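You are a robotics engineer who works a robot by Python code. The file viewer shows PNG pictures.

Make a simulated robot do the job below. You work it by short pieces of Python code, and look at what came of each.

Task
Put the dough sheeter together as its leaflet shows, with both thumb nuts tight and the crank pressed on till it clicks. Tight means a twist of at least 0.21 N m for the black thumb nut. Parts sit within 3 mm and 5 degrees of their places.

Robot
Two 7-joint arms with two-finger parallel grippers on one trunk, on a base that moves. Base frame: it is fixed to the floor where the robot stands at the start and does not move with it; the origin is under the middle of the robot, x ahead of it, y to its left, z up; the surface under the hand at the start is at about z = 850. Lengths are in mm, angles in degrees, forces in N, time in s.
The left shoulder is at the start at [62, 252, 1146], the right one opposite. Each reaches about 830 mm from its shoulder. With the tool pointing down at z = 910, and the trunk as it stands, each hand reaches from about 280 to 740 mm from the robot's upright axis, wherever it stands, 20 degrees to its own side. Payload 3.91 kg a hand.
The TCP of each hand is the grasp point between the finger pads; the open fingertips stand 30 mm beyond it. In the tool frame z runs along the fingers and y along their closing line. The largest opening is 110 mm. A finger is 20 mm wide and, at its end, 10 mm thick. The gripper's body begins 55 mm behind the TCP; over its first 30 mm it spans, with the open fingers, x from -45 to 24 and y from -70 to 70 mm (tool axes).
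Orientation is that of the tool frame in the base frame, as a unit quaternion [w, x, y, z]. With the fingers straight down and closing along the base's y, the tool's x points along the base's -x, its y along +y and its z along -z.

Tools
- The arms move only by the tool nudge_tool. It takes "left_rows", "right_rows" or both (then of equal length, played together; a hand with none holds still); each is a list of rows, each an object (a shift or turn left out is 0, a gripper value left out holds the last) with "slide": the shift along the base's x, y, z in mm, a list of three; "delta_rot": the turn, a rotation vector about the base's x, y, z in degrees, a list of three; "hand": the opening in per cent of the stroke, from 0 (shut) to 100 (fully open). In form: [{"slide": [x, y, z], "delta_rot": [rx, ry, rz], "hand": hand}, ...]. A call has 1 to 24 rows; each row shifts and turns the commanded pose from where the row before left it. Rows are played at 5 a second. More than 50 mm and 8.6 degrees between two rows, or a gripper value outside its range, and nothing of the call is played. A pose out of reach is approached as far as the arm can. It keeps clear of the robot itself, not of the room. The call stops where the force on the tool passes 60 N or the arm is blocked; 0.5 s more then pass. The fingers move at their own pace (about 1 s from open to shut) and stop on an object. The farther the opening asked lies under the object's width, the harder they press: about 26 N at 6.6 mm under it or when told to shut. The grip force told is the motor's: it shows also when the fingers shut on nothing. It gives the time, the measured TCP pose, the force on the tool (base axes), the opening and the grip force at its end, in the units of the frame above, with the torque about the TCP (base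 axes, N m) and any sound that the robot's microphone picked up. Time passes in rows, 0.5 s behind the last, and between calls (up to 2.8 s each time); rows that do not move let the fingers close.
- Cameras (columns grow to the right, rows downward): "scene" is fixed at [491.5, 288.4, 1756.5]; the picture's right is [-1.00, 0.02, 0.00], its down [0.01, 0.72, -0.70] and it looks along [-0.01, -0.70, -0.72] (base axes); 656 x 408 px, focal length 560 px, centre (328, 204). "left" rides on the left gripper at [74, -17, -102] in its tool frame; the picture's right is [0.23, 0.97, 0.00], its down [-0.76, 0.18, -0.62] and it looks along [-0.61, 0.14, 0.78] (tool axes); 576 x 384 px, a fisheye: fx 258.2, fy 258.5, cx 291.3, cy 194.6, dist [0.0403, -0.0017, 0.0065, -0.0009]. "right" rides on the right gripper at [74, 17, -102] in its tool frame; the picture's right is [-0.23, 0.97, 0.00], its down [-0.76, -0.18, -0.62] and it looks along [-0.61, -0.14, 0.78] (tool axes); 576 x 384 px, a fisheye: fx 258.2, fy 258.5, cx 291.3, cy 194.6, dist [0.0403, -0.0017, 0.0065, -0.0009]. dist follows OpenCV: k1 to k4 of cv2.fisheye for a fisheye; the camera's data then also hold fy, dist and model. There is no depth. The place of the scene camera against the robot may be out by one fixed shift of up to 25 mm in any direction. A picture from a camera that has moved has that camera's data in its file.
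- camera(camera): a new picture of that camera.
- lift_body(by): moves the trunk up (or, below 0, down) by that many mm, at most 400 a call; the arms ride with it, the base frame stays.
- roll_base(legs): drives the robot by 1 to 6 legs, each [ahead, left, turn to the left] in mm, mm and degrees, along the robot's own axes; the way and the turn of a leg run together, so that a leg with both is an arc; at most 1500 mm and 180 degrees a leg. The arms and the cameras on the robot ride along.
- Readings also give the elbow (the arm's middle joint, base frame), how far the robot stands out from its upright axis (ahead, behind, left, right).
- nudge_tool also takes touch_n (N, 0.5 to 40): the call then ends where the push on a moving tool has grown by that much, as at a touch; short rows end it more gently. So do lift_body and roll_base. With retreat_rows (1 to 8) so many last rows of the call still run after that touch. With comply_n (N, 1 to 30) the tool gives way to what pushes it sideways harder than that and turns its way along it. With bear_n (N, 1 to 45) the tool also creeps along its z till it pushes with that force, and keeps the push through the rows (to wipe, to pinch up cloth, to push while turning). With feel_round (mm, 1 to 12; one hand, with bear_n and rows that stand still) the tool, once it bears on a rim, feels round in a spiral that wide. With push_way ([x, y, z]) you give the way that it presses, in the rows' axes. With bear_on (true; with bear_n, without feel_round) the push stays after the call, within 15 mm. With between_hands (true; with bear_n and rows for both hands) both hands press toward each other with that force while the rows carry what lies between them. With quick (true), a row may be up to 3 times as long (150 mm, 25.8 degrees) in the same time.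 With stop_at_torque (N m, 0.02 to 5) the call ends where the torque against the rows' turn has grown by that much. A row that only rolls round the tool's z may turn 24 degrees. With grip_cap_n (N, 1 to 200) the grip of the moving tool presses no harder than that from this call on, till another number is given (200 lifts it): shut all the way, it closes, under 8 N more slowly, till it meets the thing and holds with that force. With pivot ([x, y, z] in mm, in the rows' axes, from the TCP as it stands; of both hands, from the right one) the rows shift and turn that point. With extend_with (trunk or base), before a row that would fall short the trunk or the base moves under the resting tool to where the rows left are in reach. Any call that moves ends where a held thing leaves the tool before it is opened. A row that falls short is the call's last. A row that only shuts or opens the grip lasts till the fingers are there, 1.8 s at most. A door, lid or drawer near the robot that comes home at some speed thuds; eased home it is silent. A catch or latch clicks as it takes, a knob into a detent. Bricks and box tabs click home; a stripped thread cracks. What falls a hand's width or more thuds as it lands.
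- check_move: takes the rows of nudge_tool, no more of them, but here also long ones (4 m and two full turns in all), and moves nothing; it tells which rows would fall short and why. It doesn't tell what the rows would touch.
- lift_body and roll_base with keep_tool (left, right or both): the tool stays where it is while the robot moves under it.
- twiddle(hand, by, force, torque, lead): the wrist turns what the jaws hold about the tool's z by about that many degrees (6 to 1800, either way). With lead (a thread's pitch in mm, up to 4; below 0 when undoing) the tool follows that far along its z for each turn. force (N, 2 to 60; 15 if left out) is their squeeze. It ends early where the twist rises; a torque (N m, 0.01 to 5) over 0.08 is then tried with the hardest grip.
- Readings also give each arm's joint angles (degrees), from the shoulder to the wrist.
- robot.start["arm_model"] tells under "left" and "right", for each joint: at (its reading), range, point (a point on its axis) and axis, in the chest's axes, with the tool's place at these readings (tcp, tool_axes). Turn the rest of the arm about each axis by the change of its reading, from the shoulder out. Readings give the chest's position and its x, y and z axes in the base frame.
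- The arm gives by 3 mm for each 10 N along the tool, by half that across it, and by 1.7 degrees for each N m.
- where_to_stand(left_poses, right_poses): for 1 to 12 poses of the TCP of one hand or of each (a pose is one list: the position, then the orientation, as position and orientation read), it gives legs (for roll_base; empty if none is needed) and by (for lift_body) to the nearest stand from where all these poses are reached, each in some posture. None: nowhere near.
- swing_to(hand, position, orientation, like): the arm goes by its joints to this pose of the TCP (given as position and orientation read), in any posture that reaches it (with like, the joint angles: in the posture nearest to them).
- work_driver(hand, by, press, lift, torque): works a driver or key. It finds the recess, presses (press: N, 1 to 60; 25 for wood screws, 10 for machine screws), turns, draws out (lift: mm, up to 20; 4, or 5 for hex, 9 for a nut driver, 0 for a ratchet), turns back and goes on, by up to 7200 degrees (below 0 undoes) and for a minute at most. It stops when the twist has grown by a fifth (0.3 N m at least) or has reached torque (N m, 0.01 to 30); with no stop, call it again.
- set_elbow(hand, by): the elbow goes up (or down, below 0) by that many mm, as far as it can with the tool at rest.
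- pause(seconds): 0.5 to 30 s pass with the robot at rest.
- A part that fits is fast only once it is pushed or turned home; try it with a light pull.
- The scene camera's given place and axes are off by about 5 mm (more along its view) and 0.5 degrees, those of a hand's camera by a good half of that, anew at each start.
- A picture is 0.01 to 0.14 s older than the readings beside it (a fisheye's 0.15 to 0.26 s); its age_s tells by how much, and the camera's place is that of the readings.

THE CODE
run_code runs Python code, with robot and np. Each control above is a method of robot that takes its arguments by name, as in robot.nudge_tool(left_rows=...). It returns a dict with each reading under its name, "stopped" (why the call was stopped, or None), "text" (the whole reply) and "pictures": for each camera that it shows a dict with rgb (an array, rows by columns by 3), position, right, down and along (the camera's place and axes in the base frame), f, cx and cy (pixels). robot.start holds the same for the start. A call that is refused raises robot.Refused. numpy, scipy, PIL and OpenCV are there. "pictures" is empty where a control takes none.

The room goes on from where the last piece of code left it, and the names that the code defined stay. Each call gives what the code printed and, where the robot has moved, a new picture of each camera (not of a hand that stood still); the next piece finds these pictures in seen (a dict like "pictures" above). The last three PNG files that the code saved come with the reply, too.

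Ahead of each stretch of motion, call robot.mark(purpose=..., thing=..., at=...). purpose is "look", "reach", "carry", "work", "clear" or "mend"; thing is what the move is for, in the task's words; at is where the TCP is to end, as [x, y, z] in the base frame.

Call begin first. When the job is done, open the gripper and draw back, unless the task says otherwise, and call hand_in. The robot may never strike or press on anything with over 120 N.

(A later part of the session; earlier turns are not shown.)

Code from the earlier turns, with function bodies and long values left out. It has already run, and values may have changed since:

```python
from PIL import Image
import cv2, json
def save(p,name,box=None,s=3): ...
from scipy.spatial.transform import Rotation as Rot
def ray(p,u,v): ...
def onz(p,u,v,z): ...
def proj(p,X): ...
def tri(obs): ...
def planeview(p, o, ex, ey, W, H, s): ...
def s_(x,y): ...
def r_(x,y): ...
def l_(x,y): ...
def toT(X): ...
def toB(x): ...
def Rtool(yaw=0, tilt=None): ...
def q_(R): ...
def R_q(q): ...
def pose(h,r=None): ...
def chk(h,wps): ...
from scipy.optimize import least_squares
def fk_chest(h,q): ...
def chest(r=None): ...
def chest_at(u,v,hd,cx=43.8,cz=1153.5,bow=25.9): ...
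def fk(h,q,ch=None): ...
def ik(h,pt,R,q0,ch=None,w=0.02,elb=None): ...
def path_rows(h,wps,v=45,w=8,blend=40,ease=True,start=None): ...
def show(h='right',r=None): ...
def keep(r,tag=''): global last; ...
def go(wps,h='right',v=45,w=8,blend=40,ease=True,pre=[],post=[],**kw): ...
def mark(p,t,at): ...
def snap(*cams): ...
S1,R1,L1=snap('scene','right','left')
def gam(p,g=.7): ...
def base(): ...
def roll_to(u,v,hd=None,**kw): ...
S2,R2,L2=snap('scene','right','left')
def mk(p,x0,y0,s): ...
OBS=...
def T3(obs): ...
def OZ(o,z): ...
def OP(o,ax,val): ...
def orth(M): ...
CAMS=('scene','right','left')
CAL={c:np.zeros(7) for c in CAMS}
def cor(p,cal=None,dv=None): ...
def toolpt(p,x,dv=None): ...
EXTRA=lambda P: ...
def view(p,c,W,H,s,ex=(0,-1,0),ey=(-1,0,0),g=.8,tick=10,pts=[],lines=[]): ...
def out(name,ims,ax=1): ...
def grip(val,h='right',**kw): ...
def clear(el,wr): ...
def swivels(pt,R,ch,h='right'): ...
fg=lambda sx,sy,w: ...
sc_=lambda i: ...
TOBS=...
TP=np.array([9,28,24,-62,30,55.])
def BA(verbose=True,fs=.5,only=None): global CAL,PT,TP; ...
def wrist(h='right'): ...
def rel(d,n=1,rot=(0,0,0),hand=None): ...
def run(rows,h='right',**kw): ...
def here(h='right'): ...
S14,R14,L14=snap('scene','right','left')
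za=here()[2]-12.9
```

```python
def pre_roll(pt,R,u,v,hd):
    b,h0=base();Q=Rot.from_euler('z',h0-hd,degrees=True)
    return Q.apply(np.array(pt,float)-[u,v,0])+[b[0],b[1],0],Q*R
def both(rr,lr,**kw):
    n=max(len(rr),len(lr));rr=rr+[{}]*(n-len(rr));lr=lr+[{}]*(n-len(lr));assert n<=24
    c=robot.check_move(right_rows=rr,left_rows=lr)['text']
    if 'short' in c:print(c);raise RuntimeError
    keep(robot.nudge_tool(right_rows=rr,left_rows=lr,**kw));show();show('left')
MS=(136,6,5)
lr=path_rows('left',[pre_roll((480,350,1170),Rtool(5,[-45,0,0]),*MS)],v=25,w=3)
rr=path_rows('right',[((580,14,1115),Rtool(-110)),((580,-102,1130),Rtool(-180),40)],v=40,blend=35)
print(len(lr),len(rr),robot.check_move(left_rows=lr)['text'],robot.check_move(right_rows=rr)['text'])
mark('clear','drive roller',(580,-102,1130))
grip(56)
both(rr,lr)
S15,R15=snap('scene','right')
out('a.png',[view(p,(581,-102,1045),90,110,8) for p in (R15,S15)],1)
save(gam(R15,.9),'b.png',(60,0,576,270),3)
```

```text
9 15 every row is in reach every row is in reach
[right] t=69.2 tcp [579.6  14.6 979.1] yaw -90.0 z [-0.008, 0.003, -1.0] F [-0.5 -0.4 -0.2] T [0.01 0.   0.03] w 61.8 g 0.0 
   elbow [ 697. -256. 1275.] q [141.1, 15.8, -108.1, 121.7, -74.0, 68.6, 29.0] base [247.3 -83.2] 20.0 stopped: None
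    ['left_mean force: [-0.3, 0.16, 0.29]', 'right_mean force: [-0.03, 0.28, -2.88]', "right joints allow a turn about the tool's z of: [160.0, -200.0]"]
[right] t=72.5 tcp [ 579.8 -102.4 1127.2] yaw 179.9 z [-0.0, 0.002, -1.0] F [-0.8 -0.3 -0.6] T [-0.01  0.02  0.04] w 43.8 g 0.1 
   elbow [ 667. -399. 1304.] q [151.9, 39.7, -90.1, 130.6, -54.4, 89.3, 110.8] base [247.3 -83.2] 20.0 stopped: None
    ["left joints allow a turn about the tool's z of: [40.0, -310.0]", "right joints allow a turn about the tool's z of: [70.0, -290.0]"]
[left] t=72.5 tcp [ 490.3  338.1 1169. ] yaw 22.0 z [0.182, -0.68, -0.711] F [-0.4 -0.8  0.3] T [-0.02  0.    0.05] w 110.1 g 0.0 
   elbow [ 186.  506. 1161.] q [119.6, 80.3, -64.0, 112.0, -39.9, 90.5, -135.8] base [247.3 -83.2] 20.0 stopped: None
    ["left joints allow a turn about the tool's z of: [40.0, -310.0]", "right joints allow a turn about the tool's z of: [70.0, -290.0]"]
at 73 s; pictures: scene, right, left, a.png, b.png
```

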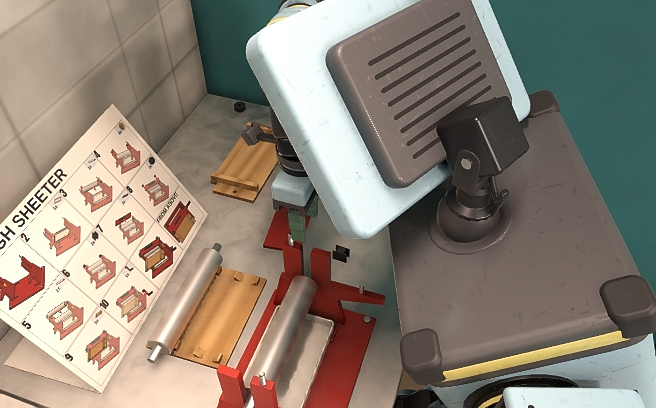

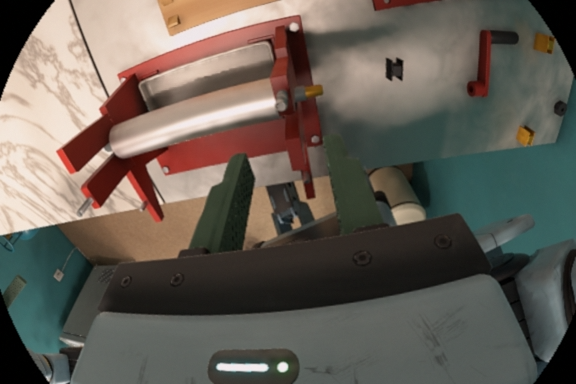

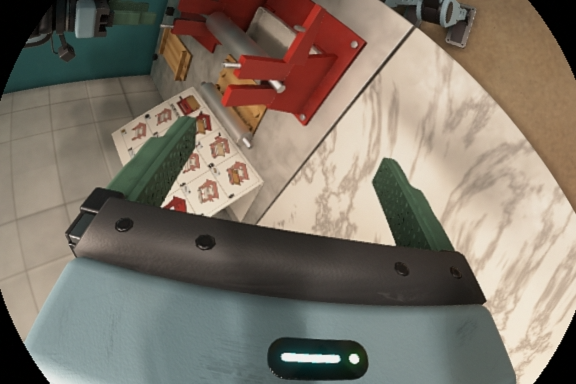

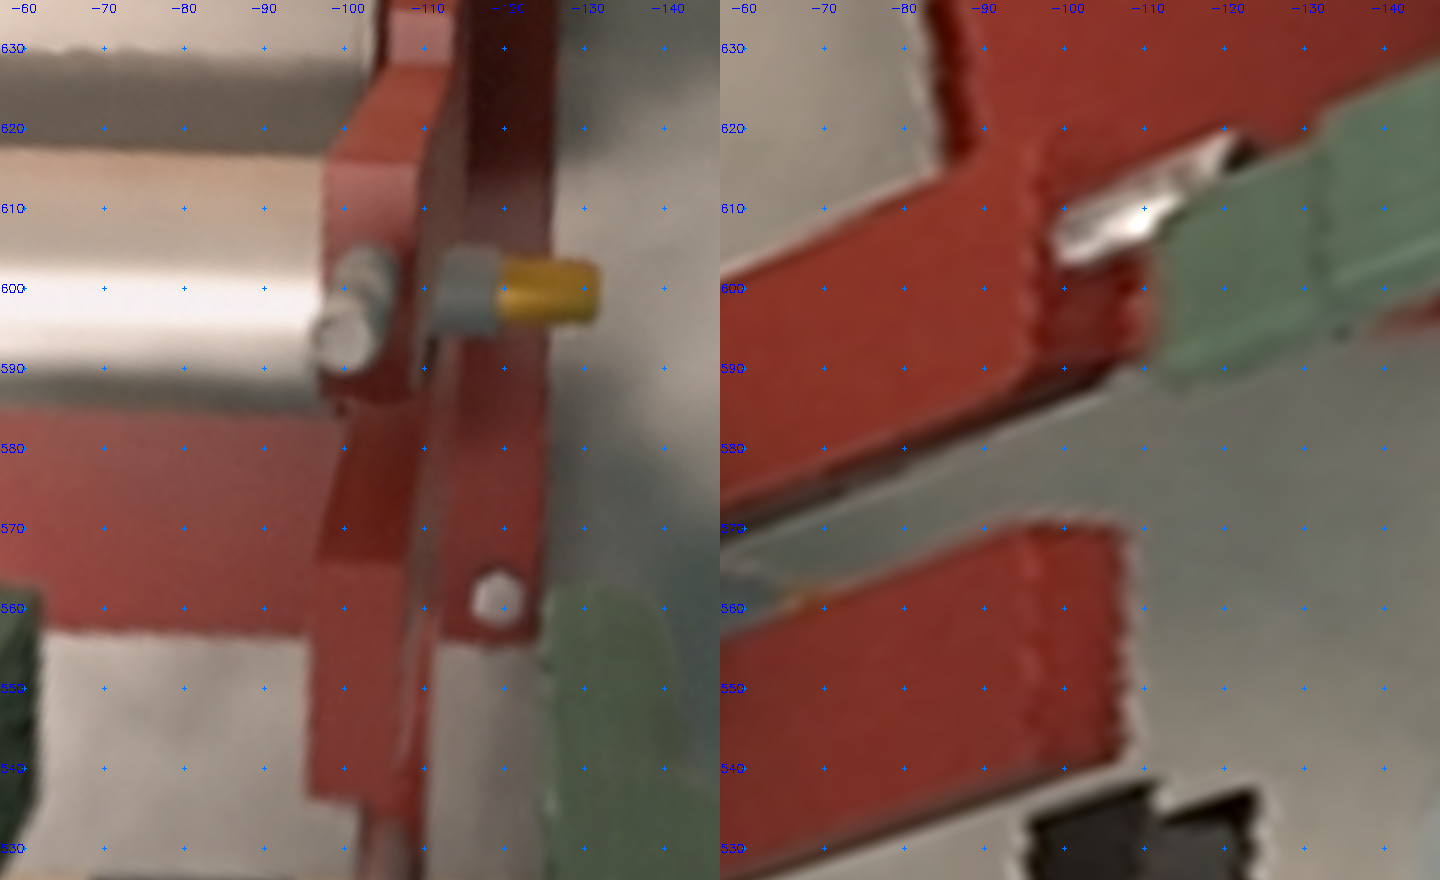

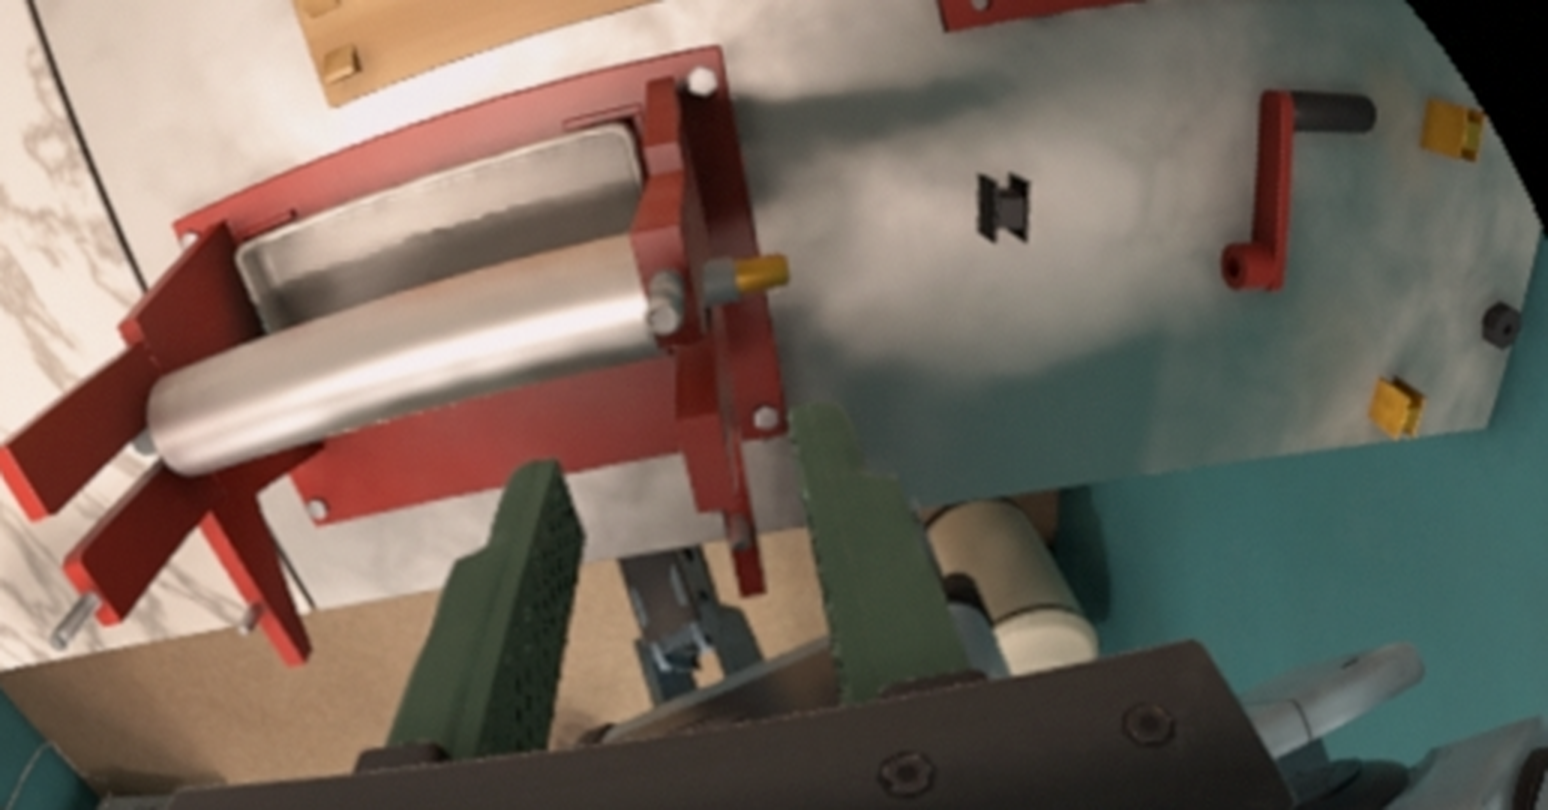

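```python
S16,R16,L16=snap('scene','right','left')
for p in (R15,R16):
    Ri=p['R'].inv();print(Ri.apply(p['position']-p['tcp']),Ri.apply(p['right']).tolist(),Ri.apply(p['along']).tolist())
out('a.png',[view(p,(581,-102,1045),90,110,8) for p in (R15,R16)],1)
save(gam(R16,.8),'b.png',(45,0,345,240),5)
save(gam(L16,.7),'c.png',(20,0,380,140),4.3)
```

```text
[  75.47   18.32 -104.76] [-0.22435029419963615, 0.9745169155049054, -0.001239712604573508] [-0.6068559622761032, -0.13860641623977993, 0.7826866054987207]
[  75.47   18.32 -104.76] [-0.22435029419963615, 0.9745169155049054, -0.001239712604573508] [-0.6068559622761032, -0.13860641623977993, 0.7826866054987207]
at 73 s; pictures: a.png, b.png, c.png
```

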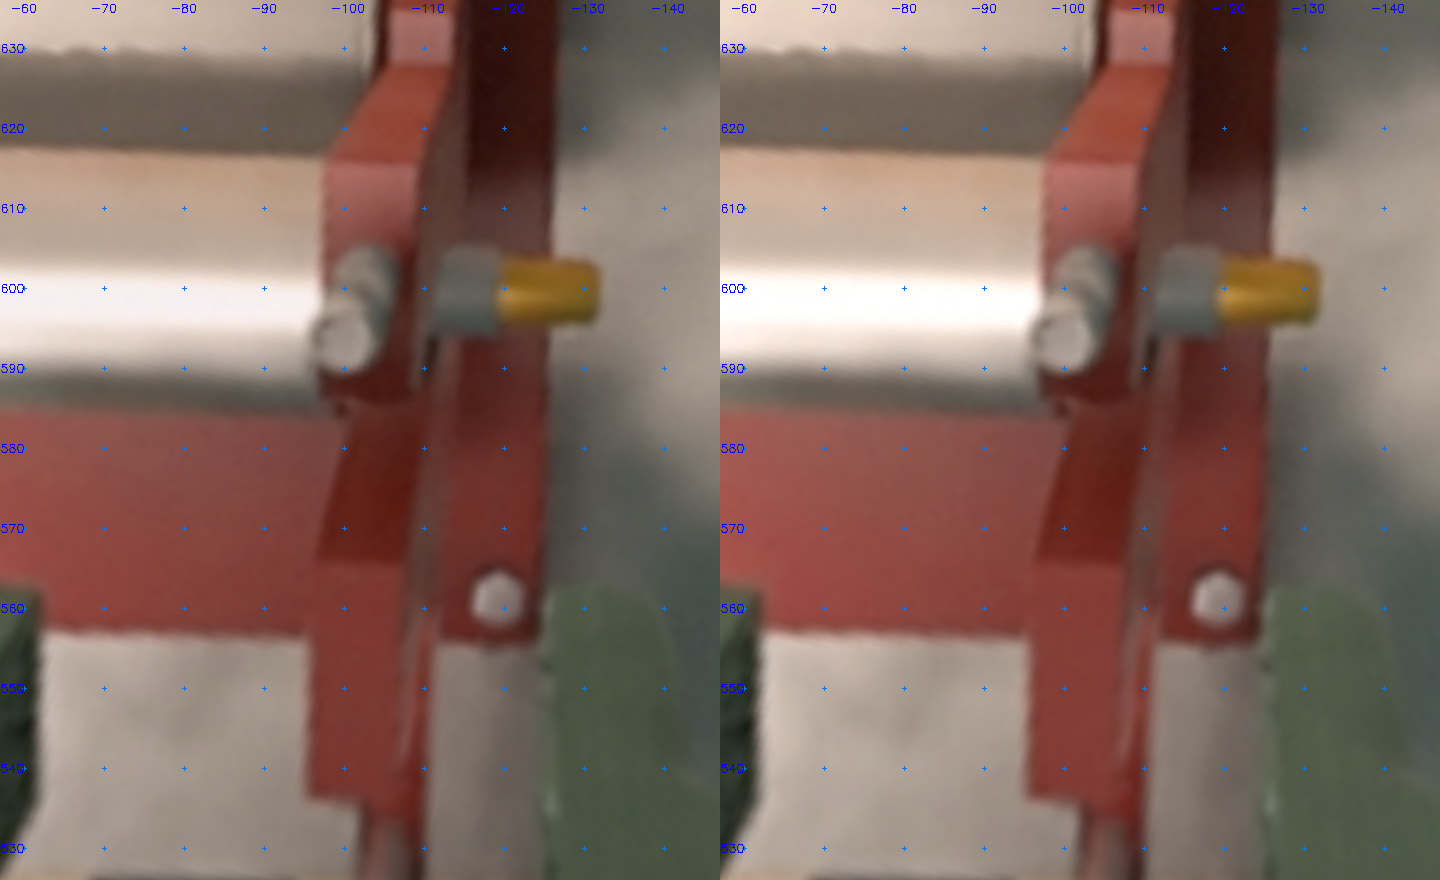

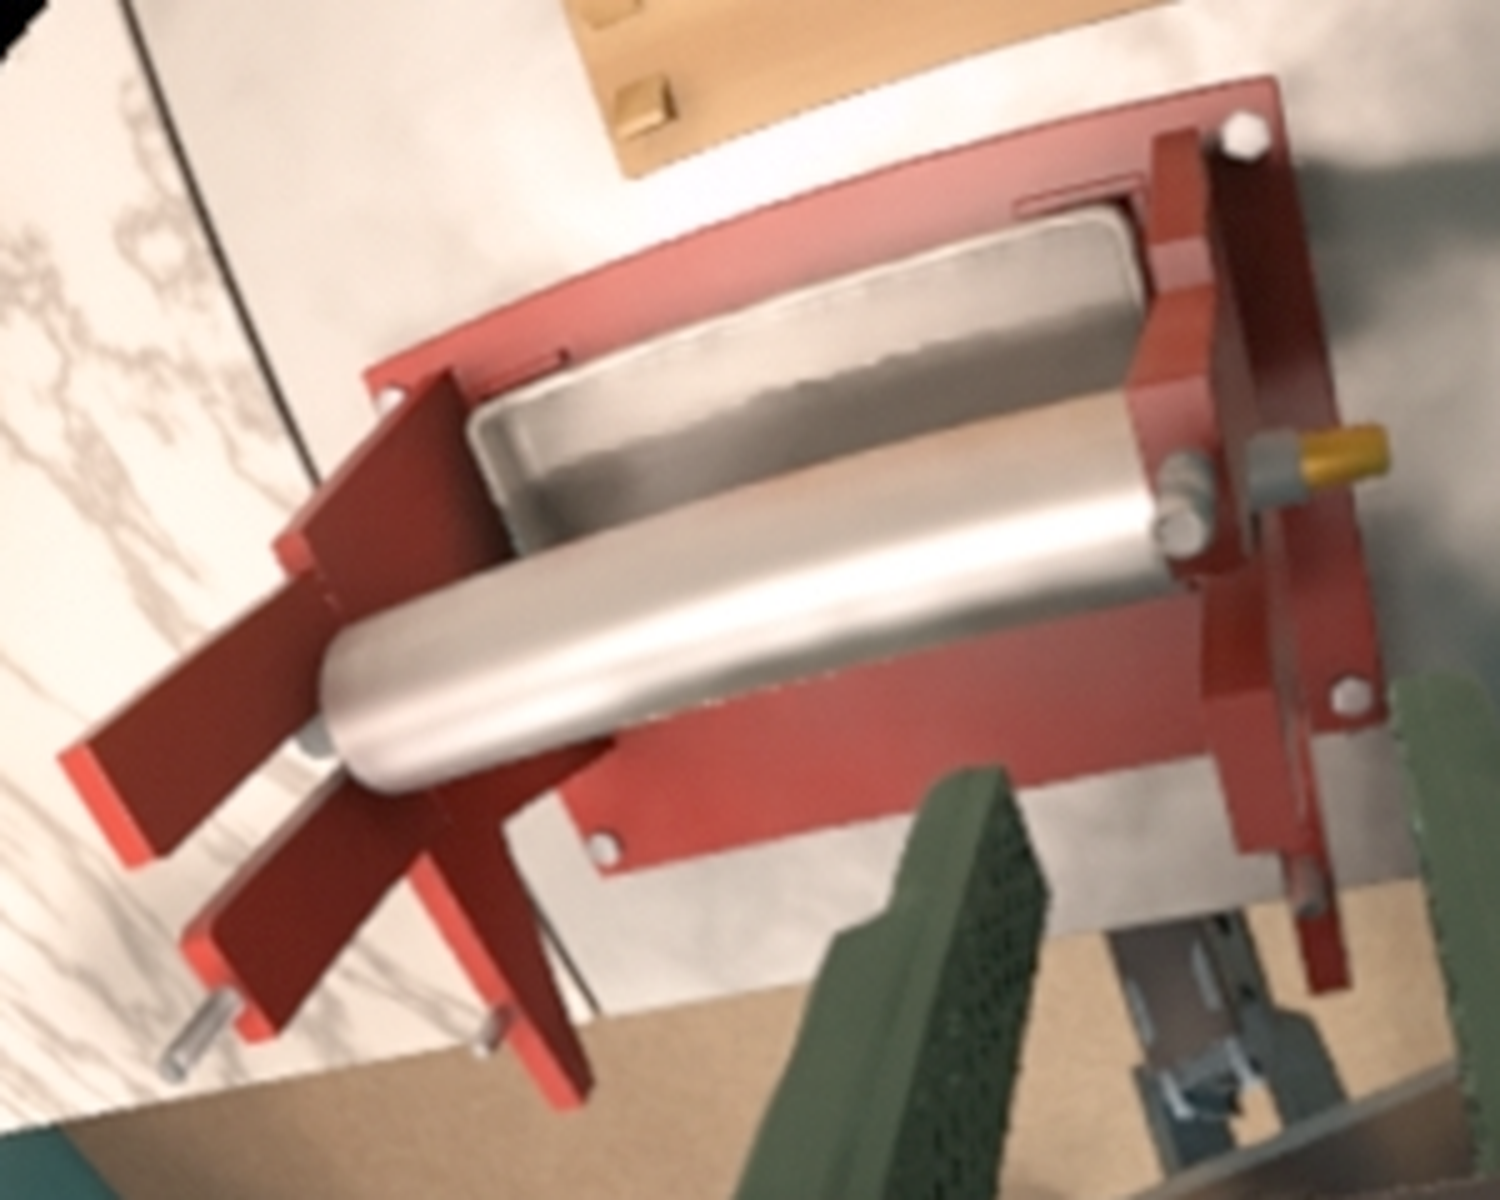

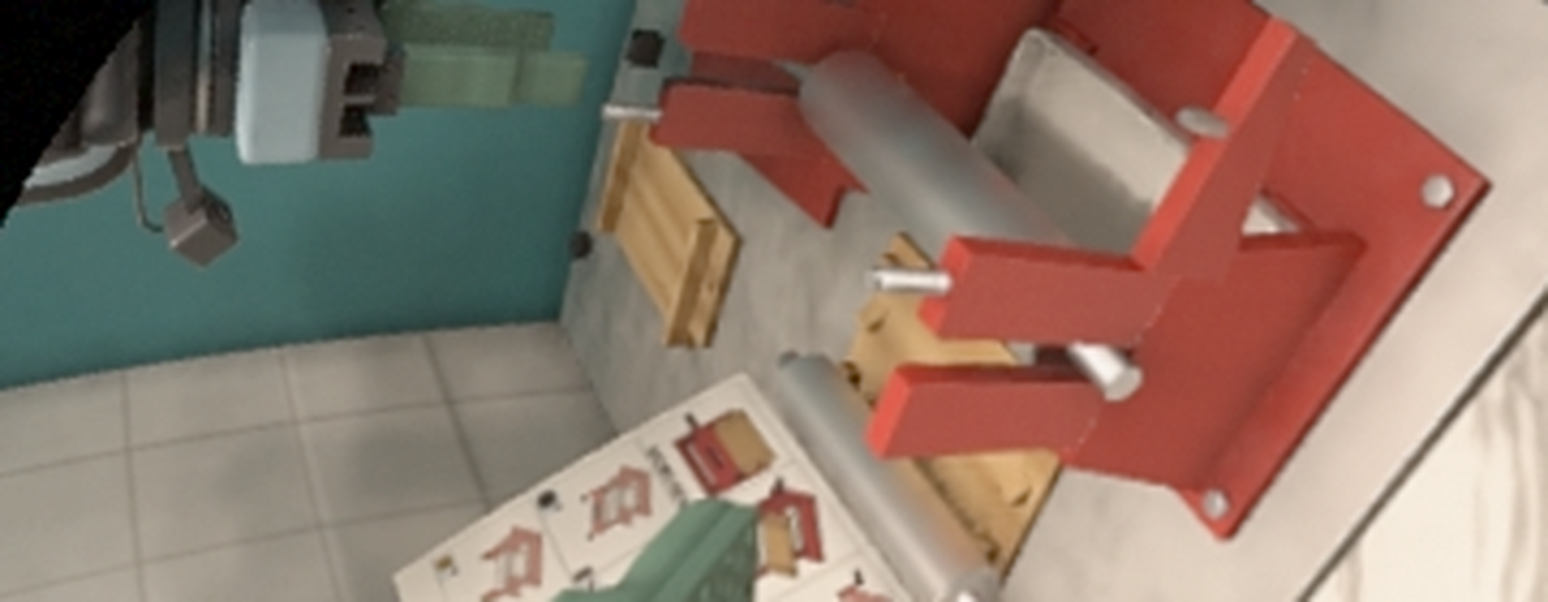

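```python
r16=mk(R16,45,0,5);r16b=mk(R16,60,0,3);l16=mk(L16,20,0,4.3)
new={'bolt NR':[r16(1351,697)],'bolt NL':[r16(603,851),l16(1437,191)],'bolt FL':[l16(1213,503)],'stud R':[r16(1179,531),l16(607,108)],'stud L':[r16(172,1068),l16(874,277)],'pin L':[r16(483,1050),l16(1186,118)],'pin R':[r16(1309,901)],
'LB out back':[r16(58,759),l16(884,458)],'LB in back':[r16(90,744),l16(866,443)],'LB out front':[r16(127,870),l16(911,368)],'LB in front':[r16(160,858)],'RF in back':[r16(1207,697)],'RF out back':[r16(1272,688)],'RF in front':[r16(1238,853)],'guide RB':[r16(1014,210)],
'near nut':[r16b(1507,327)],'socket':[r16b(1234,267)],'black near':[r16b(1016,209)],'brass2':[r16b(1471,134)],'brass1':[r16b(1410,418)],'tab FR':[r16b(1487,428)],'lf c':[l16(745,374)],'tab BR':[l16(559,320)]}
def fitview(p,L):
    s=least_squares(lambda d:np.concatenate([proj(cor(p,None,d),X)-[u,v] for X,u,v in L]),np.zeros(6),loss='soft_l1',f_scale=.5);print('dv',toT(s.x[:3]),toT(s.x[3:]),'rms',np.sqrt(np.mean(s.fun**2)));return s.x
for p in (R16,L16):fitview(p,[(PT[n],o[1],o[2]) for n in new for o in new[n] if o[0] is p])
def overlay(p,box,s,pts=[],lines=[],g=.7):
    im=np.array(Image.fromarray(gam(p,g)).crop(box).resize((int((box[2]-box[0])*s),int((box[3]-box[1])*s)),Image.LANCZOS));q=cor(p)
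    px=lambda X:tuple(int(round(a)) for a in (proj(q,X)+.5-box[:2])*s)
    for X in pts:cv2.drawMarker(im,px(X),(0,255,0),cv2.MARKER_TILTED_CROSS,9,1)
    for L in lines:cv2.polylines(im,[np.array([px(X) for X in L])],False,(0,255,0),1,cv2.LINE_AA)
    return im
def fingers(ph,w):
    L=[]
    for sy in(-1,1):
        for y in (w/2,w/2+9):L.append([toolpt(ph,[x,sy*y,z]) for x,z in((10,-50),(9,28.5),(-9,28.5),(-10,-50))])
    L.append([toolpt(ph,[x,y,-55]) for x,y in((22,57),(22,-57),(-22,-57),(-22,57),(22,57))])
    return L
out('a.png',overlay(S16,(240,120,340,250),9,lines=fingers(R16,43.8)))
out('b.png',overlay(L16,(40,0,180,70),10,lines=fingers(R16,43.8)))
```

```text
dv [ 3.79  0.54 -1.04] [-0.26  0.12  1.4 ] rms 1.0272386710135908
dv [ 0.51 -1.   -0.63] [-0.14  0.19  0.  ] rms 0.9178209974097535
at 73 s; pictures: a.png, b.png
```

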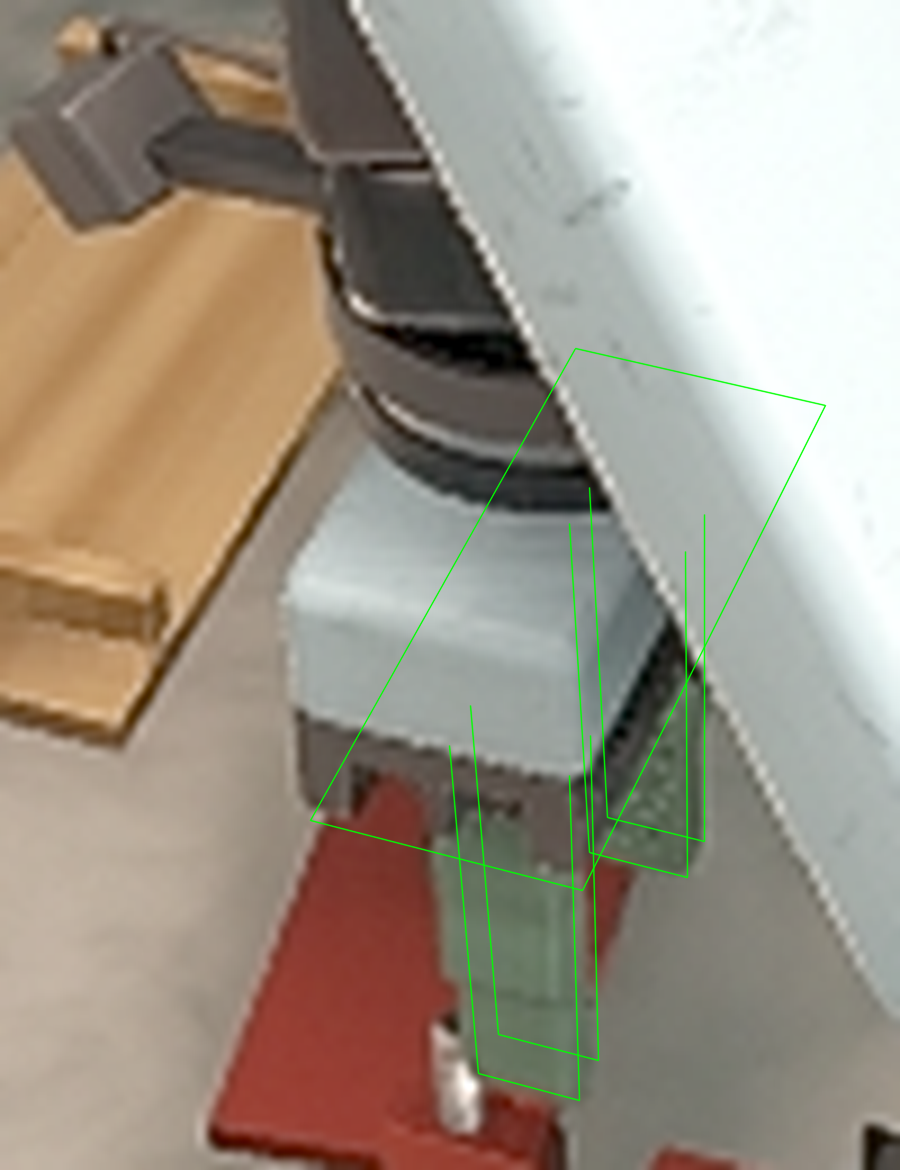

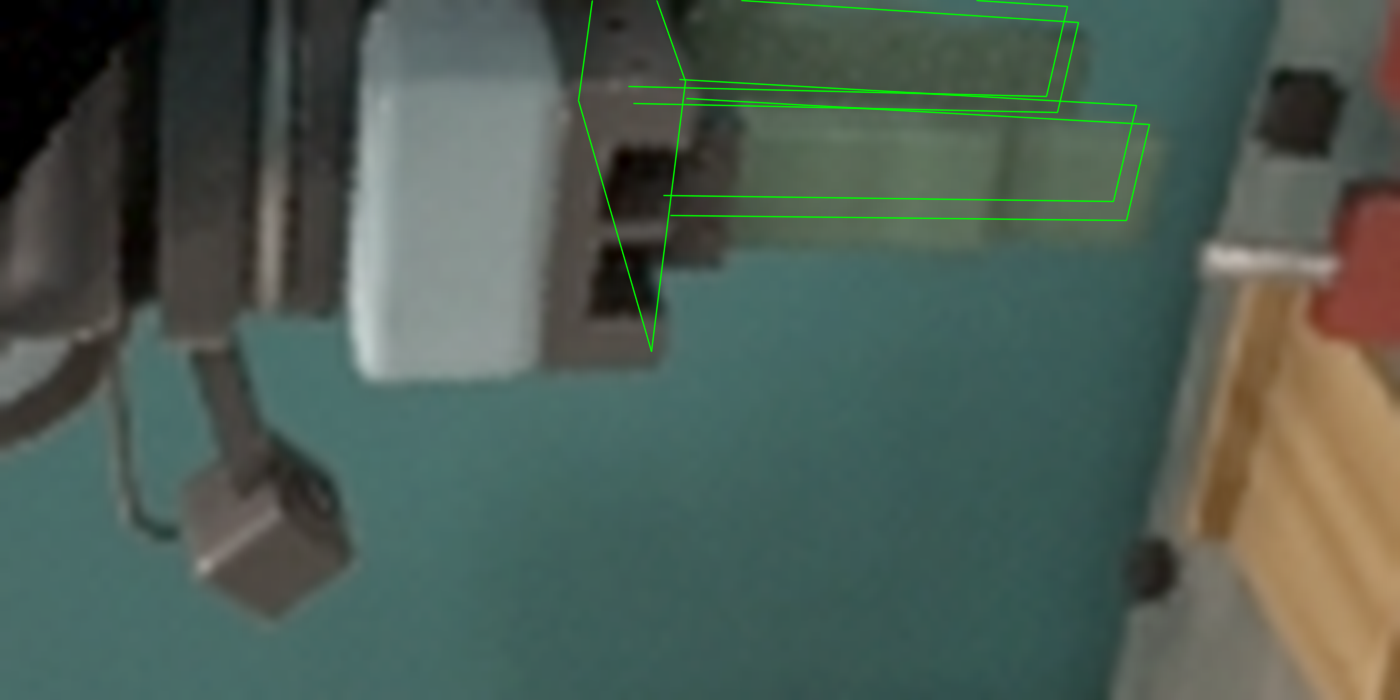

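```python
for n in new:OBS[n]+=new[n]
import inspect
DVS=np.array([1.3,1.3,1.,.15,.15,.6])
def BA(verbose=True,fs=.5,only=None):
    global CAL,PT,TP
    names=list(OBS);X0=np.concatenate([T3(OBS[n])[0] for n in names])
    views={}
    for i,n in enumerate(names):
        for p,u,v in OBS[n]:views.setdefault(id(p),[p,[],[]]);views[id(p)][1].append(i);views[id(p)][2].append((u,v))
    vi={k:i for i,k in enumerate(views)};views=list(views.values());nv=len(views);o=27+6*nv;z6=np.zeros(6)
    def f(x):
        cal={c:x[7*i:7*i+7] for i,c in enumerate(CAMS)};t=x[21:27];D=x[27:o].reshape(-1,6);X=x[o:].reshape(-1,3);e=[];cc={}
        dv=lambda p:D[vi[id(p)]] if id(p) in vi else z6
        def C(p):
            if id(p) not in cc:cc[id(p)]=cor(p,cal,dv(p))
            return cc[id(p)]
        for (p,u,v),ph,fn in TOBS:e.append((proj(C(p),toolpt(ph,fn(t),dv(ph)))-[u,v])/.5)
        for (p,ii,uv) in views:e.append(((proj(C(p),X[ii])-np.array(uv))/p.get('sg',.35)).ravel())
        e+=[x[:7]/[15,15,15,.5,.5,.5,fs],x[7:14]/[3,3,6,.35,.35,.35,fs],x[14:21]/[3,3,6,.35,.35,.35,fs],(t-[9.5,29.5,24,-62,30,55])/[1,1,2,5,9,9],(D/DVS).ravel(),EXTRA(dict(zip(names,X)))]
        return np.concatenate(e)
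    s=least_squares(f,np.concatenate([CAL[c] for c in CAMS]+[TP]+[v[0].get('dv',z6) for v in views]+[X0]),loss='soft_l1',f_scale=1.5,max_nfev=20)
    CAL={c:s.x[7*i:7*i+7] for i,c in enumerate(CAMS)};PT=dict(zip(names,s.x[o:].reshape(-1,3)));TP=s.x[21:27]
    for v,d in zip(views,s.x[27:o].reshape(-1,6)):v[0]['dv']=d
    print(CAL,TP,'rms',np.sqrt(np.mean(s.fun**2)),'\ntool',s.fun[:2*len(TOBS)].round(1))
    for v in views:print(v[0]['cam'],toT(v[0]['dv'][:3]),toT(v[0]['dv'][3:]))
    if verbose:
        for n in names:
            if only is None or n.startswith(only):print(n,PT[n].round(1),[round(float(np.linalg.norm(proj(cor(p),PT[n])-[u,v])),1) for p,u,v in OBS[n]])
def EXTRA(P):
    return [(P['stud R'][2]-P['stud L'][2])/.4,(P['bolt NR'][2]-P['bolt NL'][2])/.3,(P['bolt FL'][2]-P['bolt NL'][2])/.3,(P['near nut'][2]-P['far nut'][2])/.4,(P['tab FR'][2]-P['tab BR'][2])/1,(P['plate hole R'][2]-P['plate hole L'][2])/.4,(P['wood NL'][2]-P['wood NR'][2])/.8]
BA()
```

```text
{'scene': array([ 4.17, -0.26, 23.01, -0.69,  0.11,  0.18, -0.15]), 'right': array([ 2.7 , -1.51,  2.43, -0.01,  0.02, -0.02,  0.05]), 'left': array([-0.14,  2.67,  5.2 , -0.05,  0.2 , -0.07, -0.  ])} [  9.08  29.43  22.42 -62.58  24.99  45.53] rms 1.0151954592819796 
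tool [-0.2  0.1  0.2  1.7  0.2  0.2  0.1 -0.5  2.   0.9  0.1 -1.1 -0.1 -0.2  0.  -0.2 -0.2  0.2 -0.1 -0.   0.  -0.3 -0.2 -0.1 -0.   0.2  0.2 -0.1 -0.6
  0.2  0.2  0.5 -0.4 -0.1  0.9  0.2 -0.6  0.5 -0.4 -0.  -0.4 -1.6  0.4 -0.1  0.  -0.2 -0.7 -0.1 -0.   0.3 -0.5  0.6 -0.4  0.   0.1 -0.4]
scene [0. 0. 0.] [ 0.  0. -0.]
right [ 0.17  0.12 -1.74] [ 0.08  0.06 -0.18]
right [-1.93  0.25 -0.21] [-0.03  0.09 -0.02]
left [ 0.31 -1.9   0.45] [ 0.02 -0.05 -0.06]
left [-2.53 -0.51  0.25] [-0.02 -0.08 -0.22]
right [ 0.46 -0.07  0.85] [-0.09 -0.03 -0.11]
right [ 3.48  0.91 -0.49] [-0.1   0.    1.35]
left [0.47 1.44 0.26] [ 0.04 -0.04 -0.25]
left [ 0.03 -0.69  0.16] [-0.08  0.07 -0.22]
right [0.14 0.44 0.03] [ 0.05 -0.05 -0.05]
plate hole R [ 743.2 -473.   855.1] [0.1, 0.4, 0.1, 0.3, 0.5]
plate hole L [ 665.  -250.5  855. ] [0.2, 0.4, 0.3, 0.0, 0.4]
plate FR [ 756.6 -490.4  854.8] [0.1, 0.2, 0.5, 0.2, 0.6]
plate NR [ 682.9 -499.5  855. ] [0.5, 0.1, 0.0, 0.1, 1.7]
plate FL [ 724.9 -223.6  855.4] [0.1, 0.2, 0.5]
wood hole L [ 844.9 -343.7  857.4] [0.2, 0.3, 0.2, 0.2, 0.1, 0.1]
wood NL [ 795.7 -331.7  855.8] [0.1, 0.4, 0.5, 0.4, 0.4]
wood NR [ 794.5 -587.3  856.3] [0.3, 0.4, 0.2, 0.2]
wood ear FL [ 894.1 -331.2  857.4] [0.2, 0.1]
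rail near in [ 798.  -368.7  872.9] [0.6, 0.4, 0.2]
rail far in [ 910.4 -368.3  874.7] [0.2, 0.2, 0.1]
near nut [ 478.8 -630.6  866. ] [0.2, 0.2, 0.1, 0.5, 0.3]
far nut [ 965.2 -627.3  866.1] [0.4, 0.6, 0.3]
tab FR [ 388.9 -666.9  847.3] [0.4, 0.2, 0.5, 0.2, 0.6]
tab BR [1083.1 -671.9  847.3] [0.4, 0.2, 0.1, 0.3, 0.2]
brass2 [ 605.6 -537.8  879.7] [0.4, 0.4, 0.2, 0.4]
brass1 [ 425.5 -534.9  879.3] [0.7, 0.2, 1.2, 0.3]
black near [ 567.4 -250.7  872.4] [0.9, 0.2, 0.1, 0.7]
black far [ 741.6 -586.   871.5] [0.5, 0.5, 0.1]
bolt NR [ 475.  -119.2  864.2] [0.1, 0.2, 0.3, 0.3, 0.4]
bolt NL [476.2 148.1 864.1] [0.4, 0.1, 0.1, 0.2, 0.2]
bolt FL [645.4 147.2 864.1] [0.2, 0.1, 0.2]
stud R [ 605.7 -101.9 1069.3] [0.4, 1.0, 0.3, 0.4, 0.8, 0.3, 0.2]
stud L [ 555.3  129.3 1069.2] [0.1, 1.0, 0.1, 0.5, 0.3]
pin R [ 485.9 -101.4  984.5] [0.4, 0.7, 0.9, 0.3, 0.2]
pin L [486.  130.2 985.6] [0.9, 0.2, 0.4, 0.0, 0.2]
RF in front [ 540.8  -96.4 1044.9] [0.9, 0.5, 0.7, 0.4, 0.5]
RF in back [ 570.2  -96.1 1044.3] [0.1, 0.8, 0.5, 0.8, 1.4]
RF out front [ 541.5 -107.9 1044.8] [0.4, 1.0, 0.3, 0.4]
RF out back [ 569.9 -107.  1045.1] [0.5, 1.1, 0.1, 0.4, 0.4]
LB out back [ 620.3  135.1 1044.3] [0.7, 0.5, 0.1, 0.1, 0.3, 0.6]
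LB out front [ 590.6  134.  1043.9] [0.3, 1.2, 0.2, 0.8, 1.4, 3.6]
LB in back [ 620.7  124.2 1044.5] [0.5, 0.6, 0.1, 0.2, 1.4, 1.1]
LB in front [ 591.4  123.2 1044. ] [0.7, 0.7, 0.3, 1.3, 0.1]
guide RB [638.3 -56.4 863. ] [0.3, 0.3, 0.4, 0.5, 0.2]
guide RF [521.2 -56.9 861.5] [0.4, 0.3, 0.1, 0.2]
tray NR [ 946.2 -486.7  869.3] [0.1, 0.1, 0.1]
tray FR [1048.4 -489.2  868.2] [0.8, 0.5, 0.6]
roller1 L [712.3  84.1 883.4] [0.3, 0.3, 0.7, 0.1]
roller2 L [790.4  85.7 885.1] [1.1, 0.4, 0.5, 0.2]
socket [ 525.6 -383.5  861.9] [0.2, 0.2, 0.3]
lf c [ 874.1 -265.2  852.7] [0.2, 0.8, 0.7, 0.2, 0.3]
lf b1 [859.5  45.8 865.3] [0.0, 0.5, 0.8]
lf b2 [864.6 -53.4 865.3] [0.2, 0.2, 0.5]
lf b3 [ 871.9 -156.7  860.5] [0.3, 0.2, 0.3]
lf m1 [901.5  48.5 939.7] [0.1, 0.0]
lf m2 [905.7 -50.8 939.4] [0.5, 0.3]
lf m3 [ 908.4 -147.7  941.9] [0.8, 0.6]
lf m4 [ 909.3 -240.7  946.6] [0.0, 0.0]
at 73 s; pictures: none, as the robot has not moved
```

```python
out('a.png',[np.concatenate([view(p,PT[n],60,60,6) for p in (S1,R1,R2,R16)],1) for n in ('brass2','brass1','black near','black far')],0)
mark('reach','brass block',(605.6,-537.8,960))
roll_to(*MS)
for tg in [(605.6,-537.8,900),(425.5,-535,900),(741.6,-586,892)]:
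    rows=path_rows('right',[((tg[0]-20,-300,1110),Rtool(180)),(np.array(tg)+[0,0,70],Rtool(180)),(tg,None)])
    print(len(rows),robot.check_move(right_rows=rows)['text'])
```

```text
[right] t=74.7 tcp [ 454.2  -99.4 1127. ] yaw 165.1 z [0.0, 0.0, -1.0] F [-0.1 -0.1  0.7] T [-0.01 -0.    0.  ] w 43.8 g 0.0 
   elbow [ 462. -412. 1302.] q [151.9, 39.7, -90.2, 130.7, -54.4, 89.3, 110.7] base [138.   7.] 5.2 stopped: None
15 every row is in reach
15 right hand would fall short: row 5, 6, 7 (row 5: joint 4 at its end (1 is at the shoulder); short by 22.0 mm and 2.0 degrees; another posture of the arm reaches the last pose; with extend_with the robot looks for a place from which the rows are in reach)
18 every row is in reach
at 75 s; pictures: scene, right, left, a.png
```

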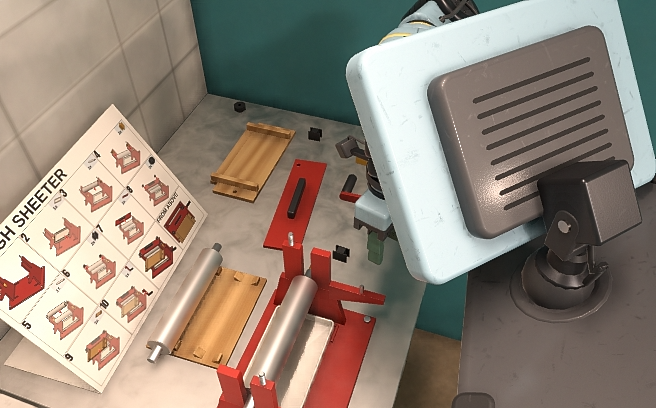

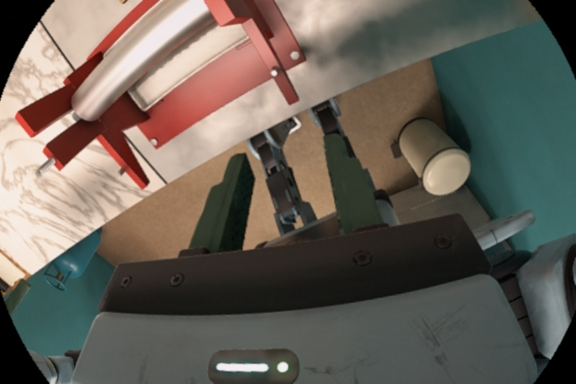

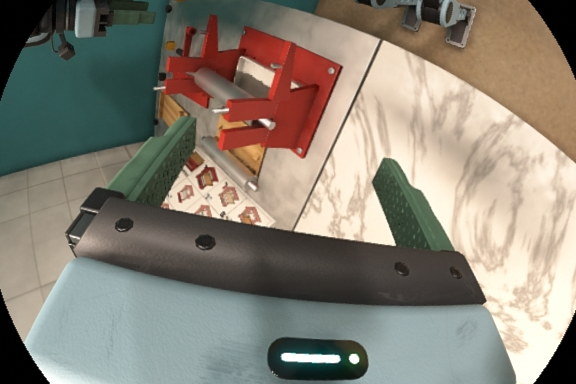

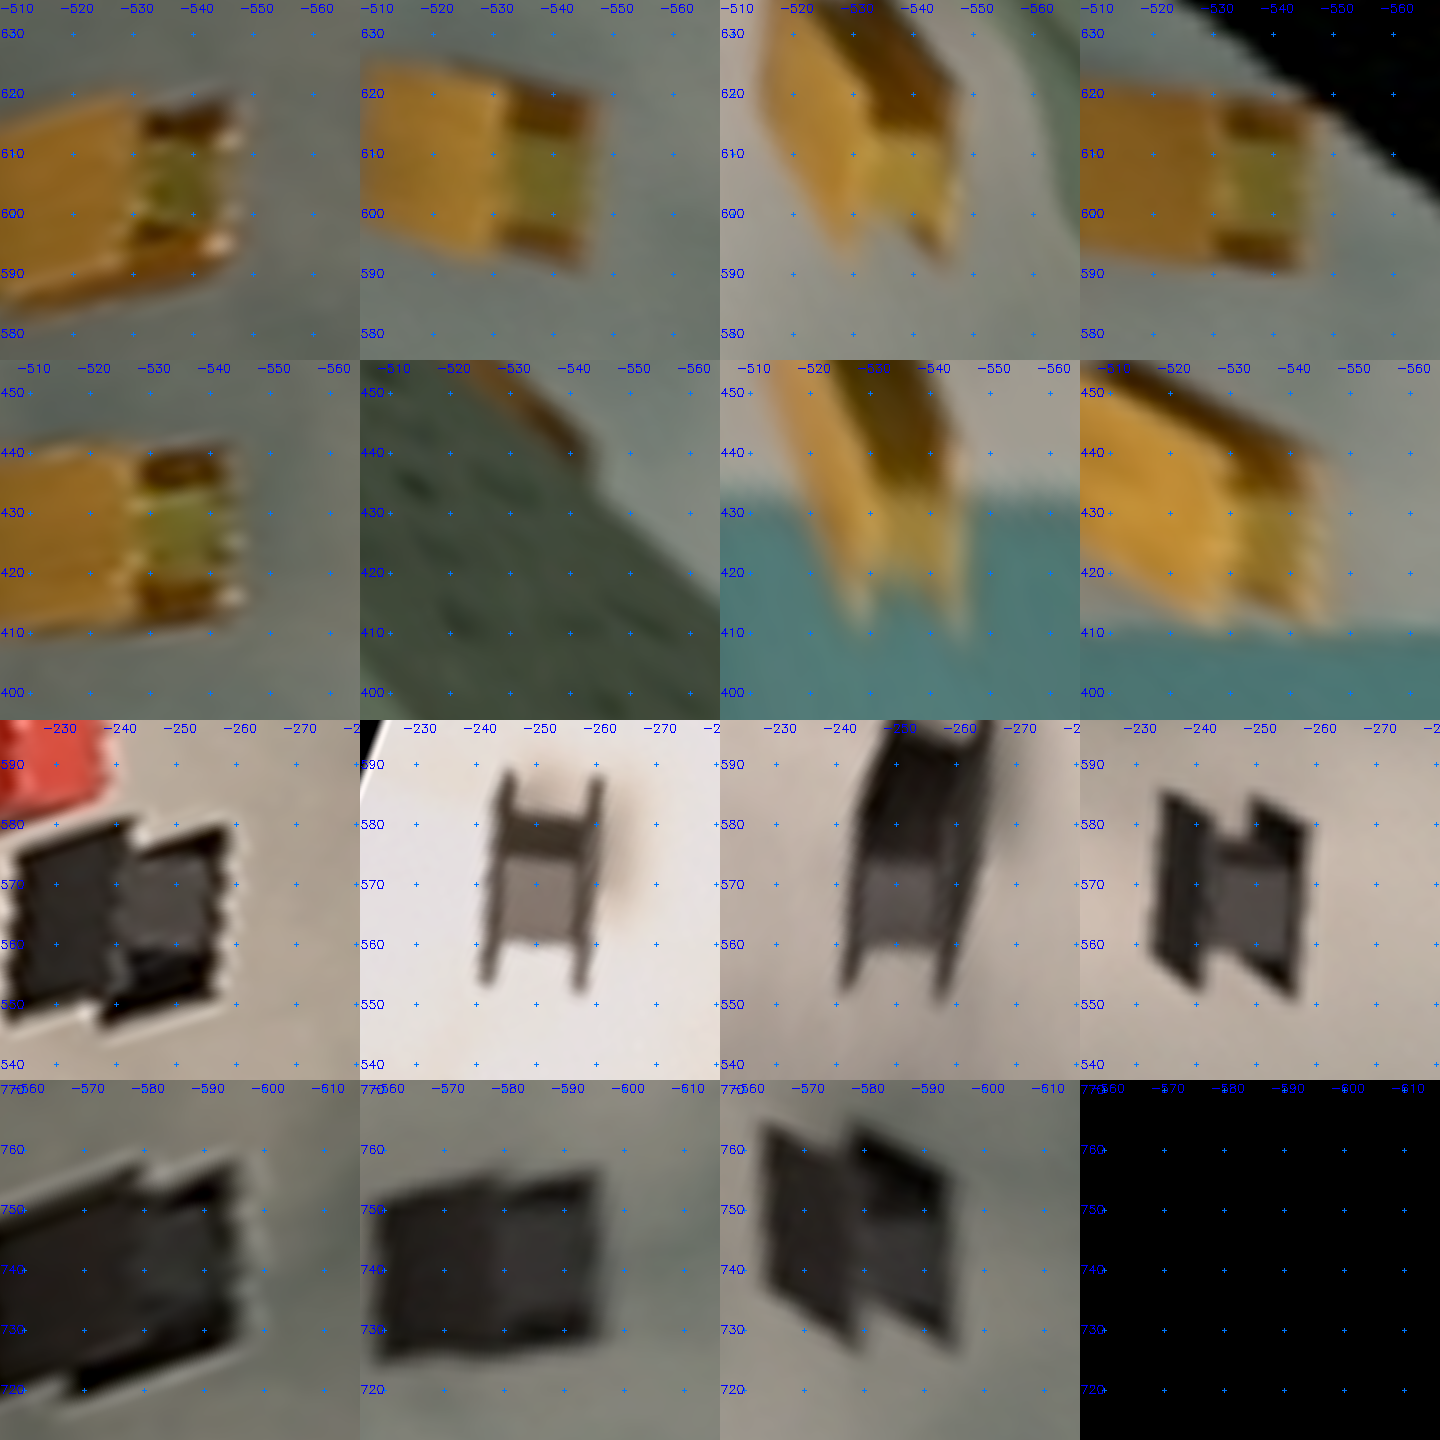

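```python
g=np.array([605.6,-537.8,899.5]);Rg=Rtool(174)
mark('reach','brass block',g)
go([((560,-330,1080),Rg,33),(g+[0,0,70],Rg),(g+[0,0,30],Rg)],v=45,blend=70)
R17=snap('right')
out('a.png',[view(R17,(605,-538,z),60,70,12,tick=5) for z in (881,850)],1)
```

```text
[right] t=77.9 tcp [ 605.2 -537.5  929.9] yaw 173.8 z [-0.0, 0.002, -1.0] F [-0.8  0.   1.1] T [ 0.03 -0.05 -0.02] w 36.6 g 0.0 
   elbow [ 300. -565. 1141.] q [121.0, 86.8, -98.8, 92.2, -89.8, 86.0, 16.5] base [138.    7.2] 5.2 stopped: None
    ["right joints allow a turn about the tool's z of: [150.0, -180.0]"]
at 78 s; pictures: scene, right, a.png
```

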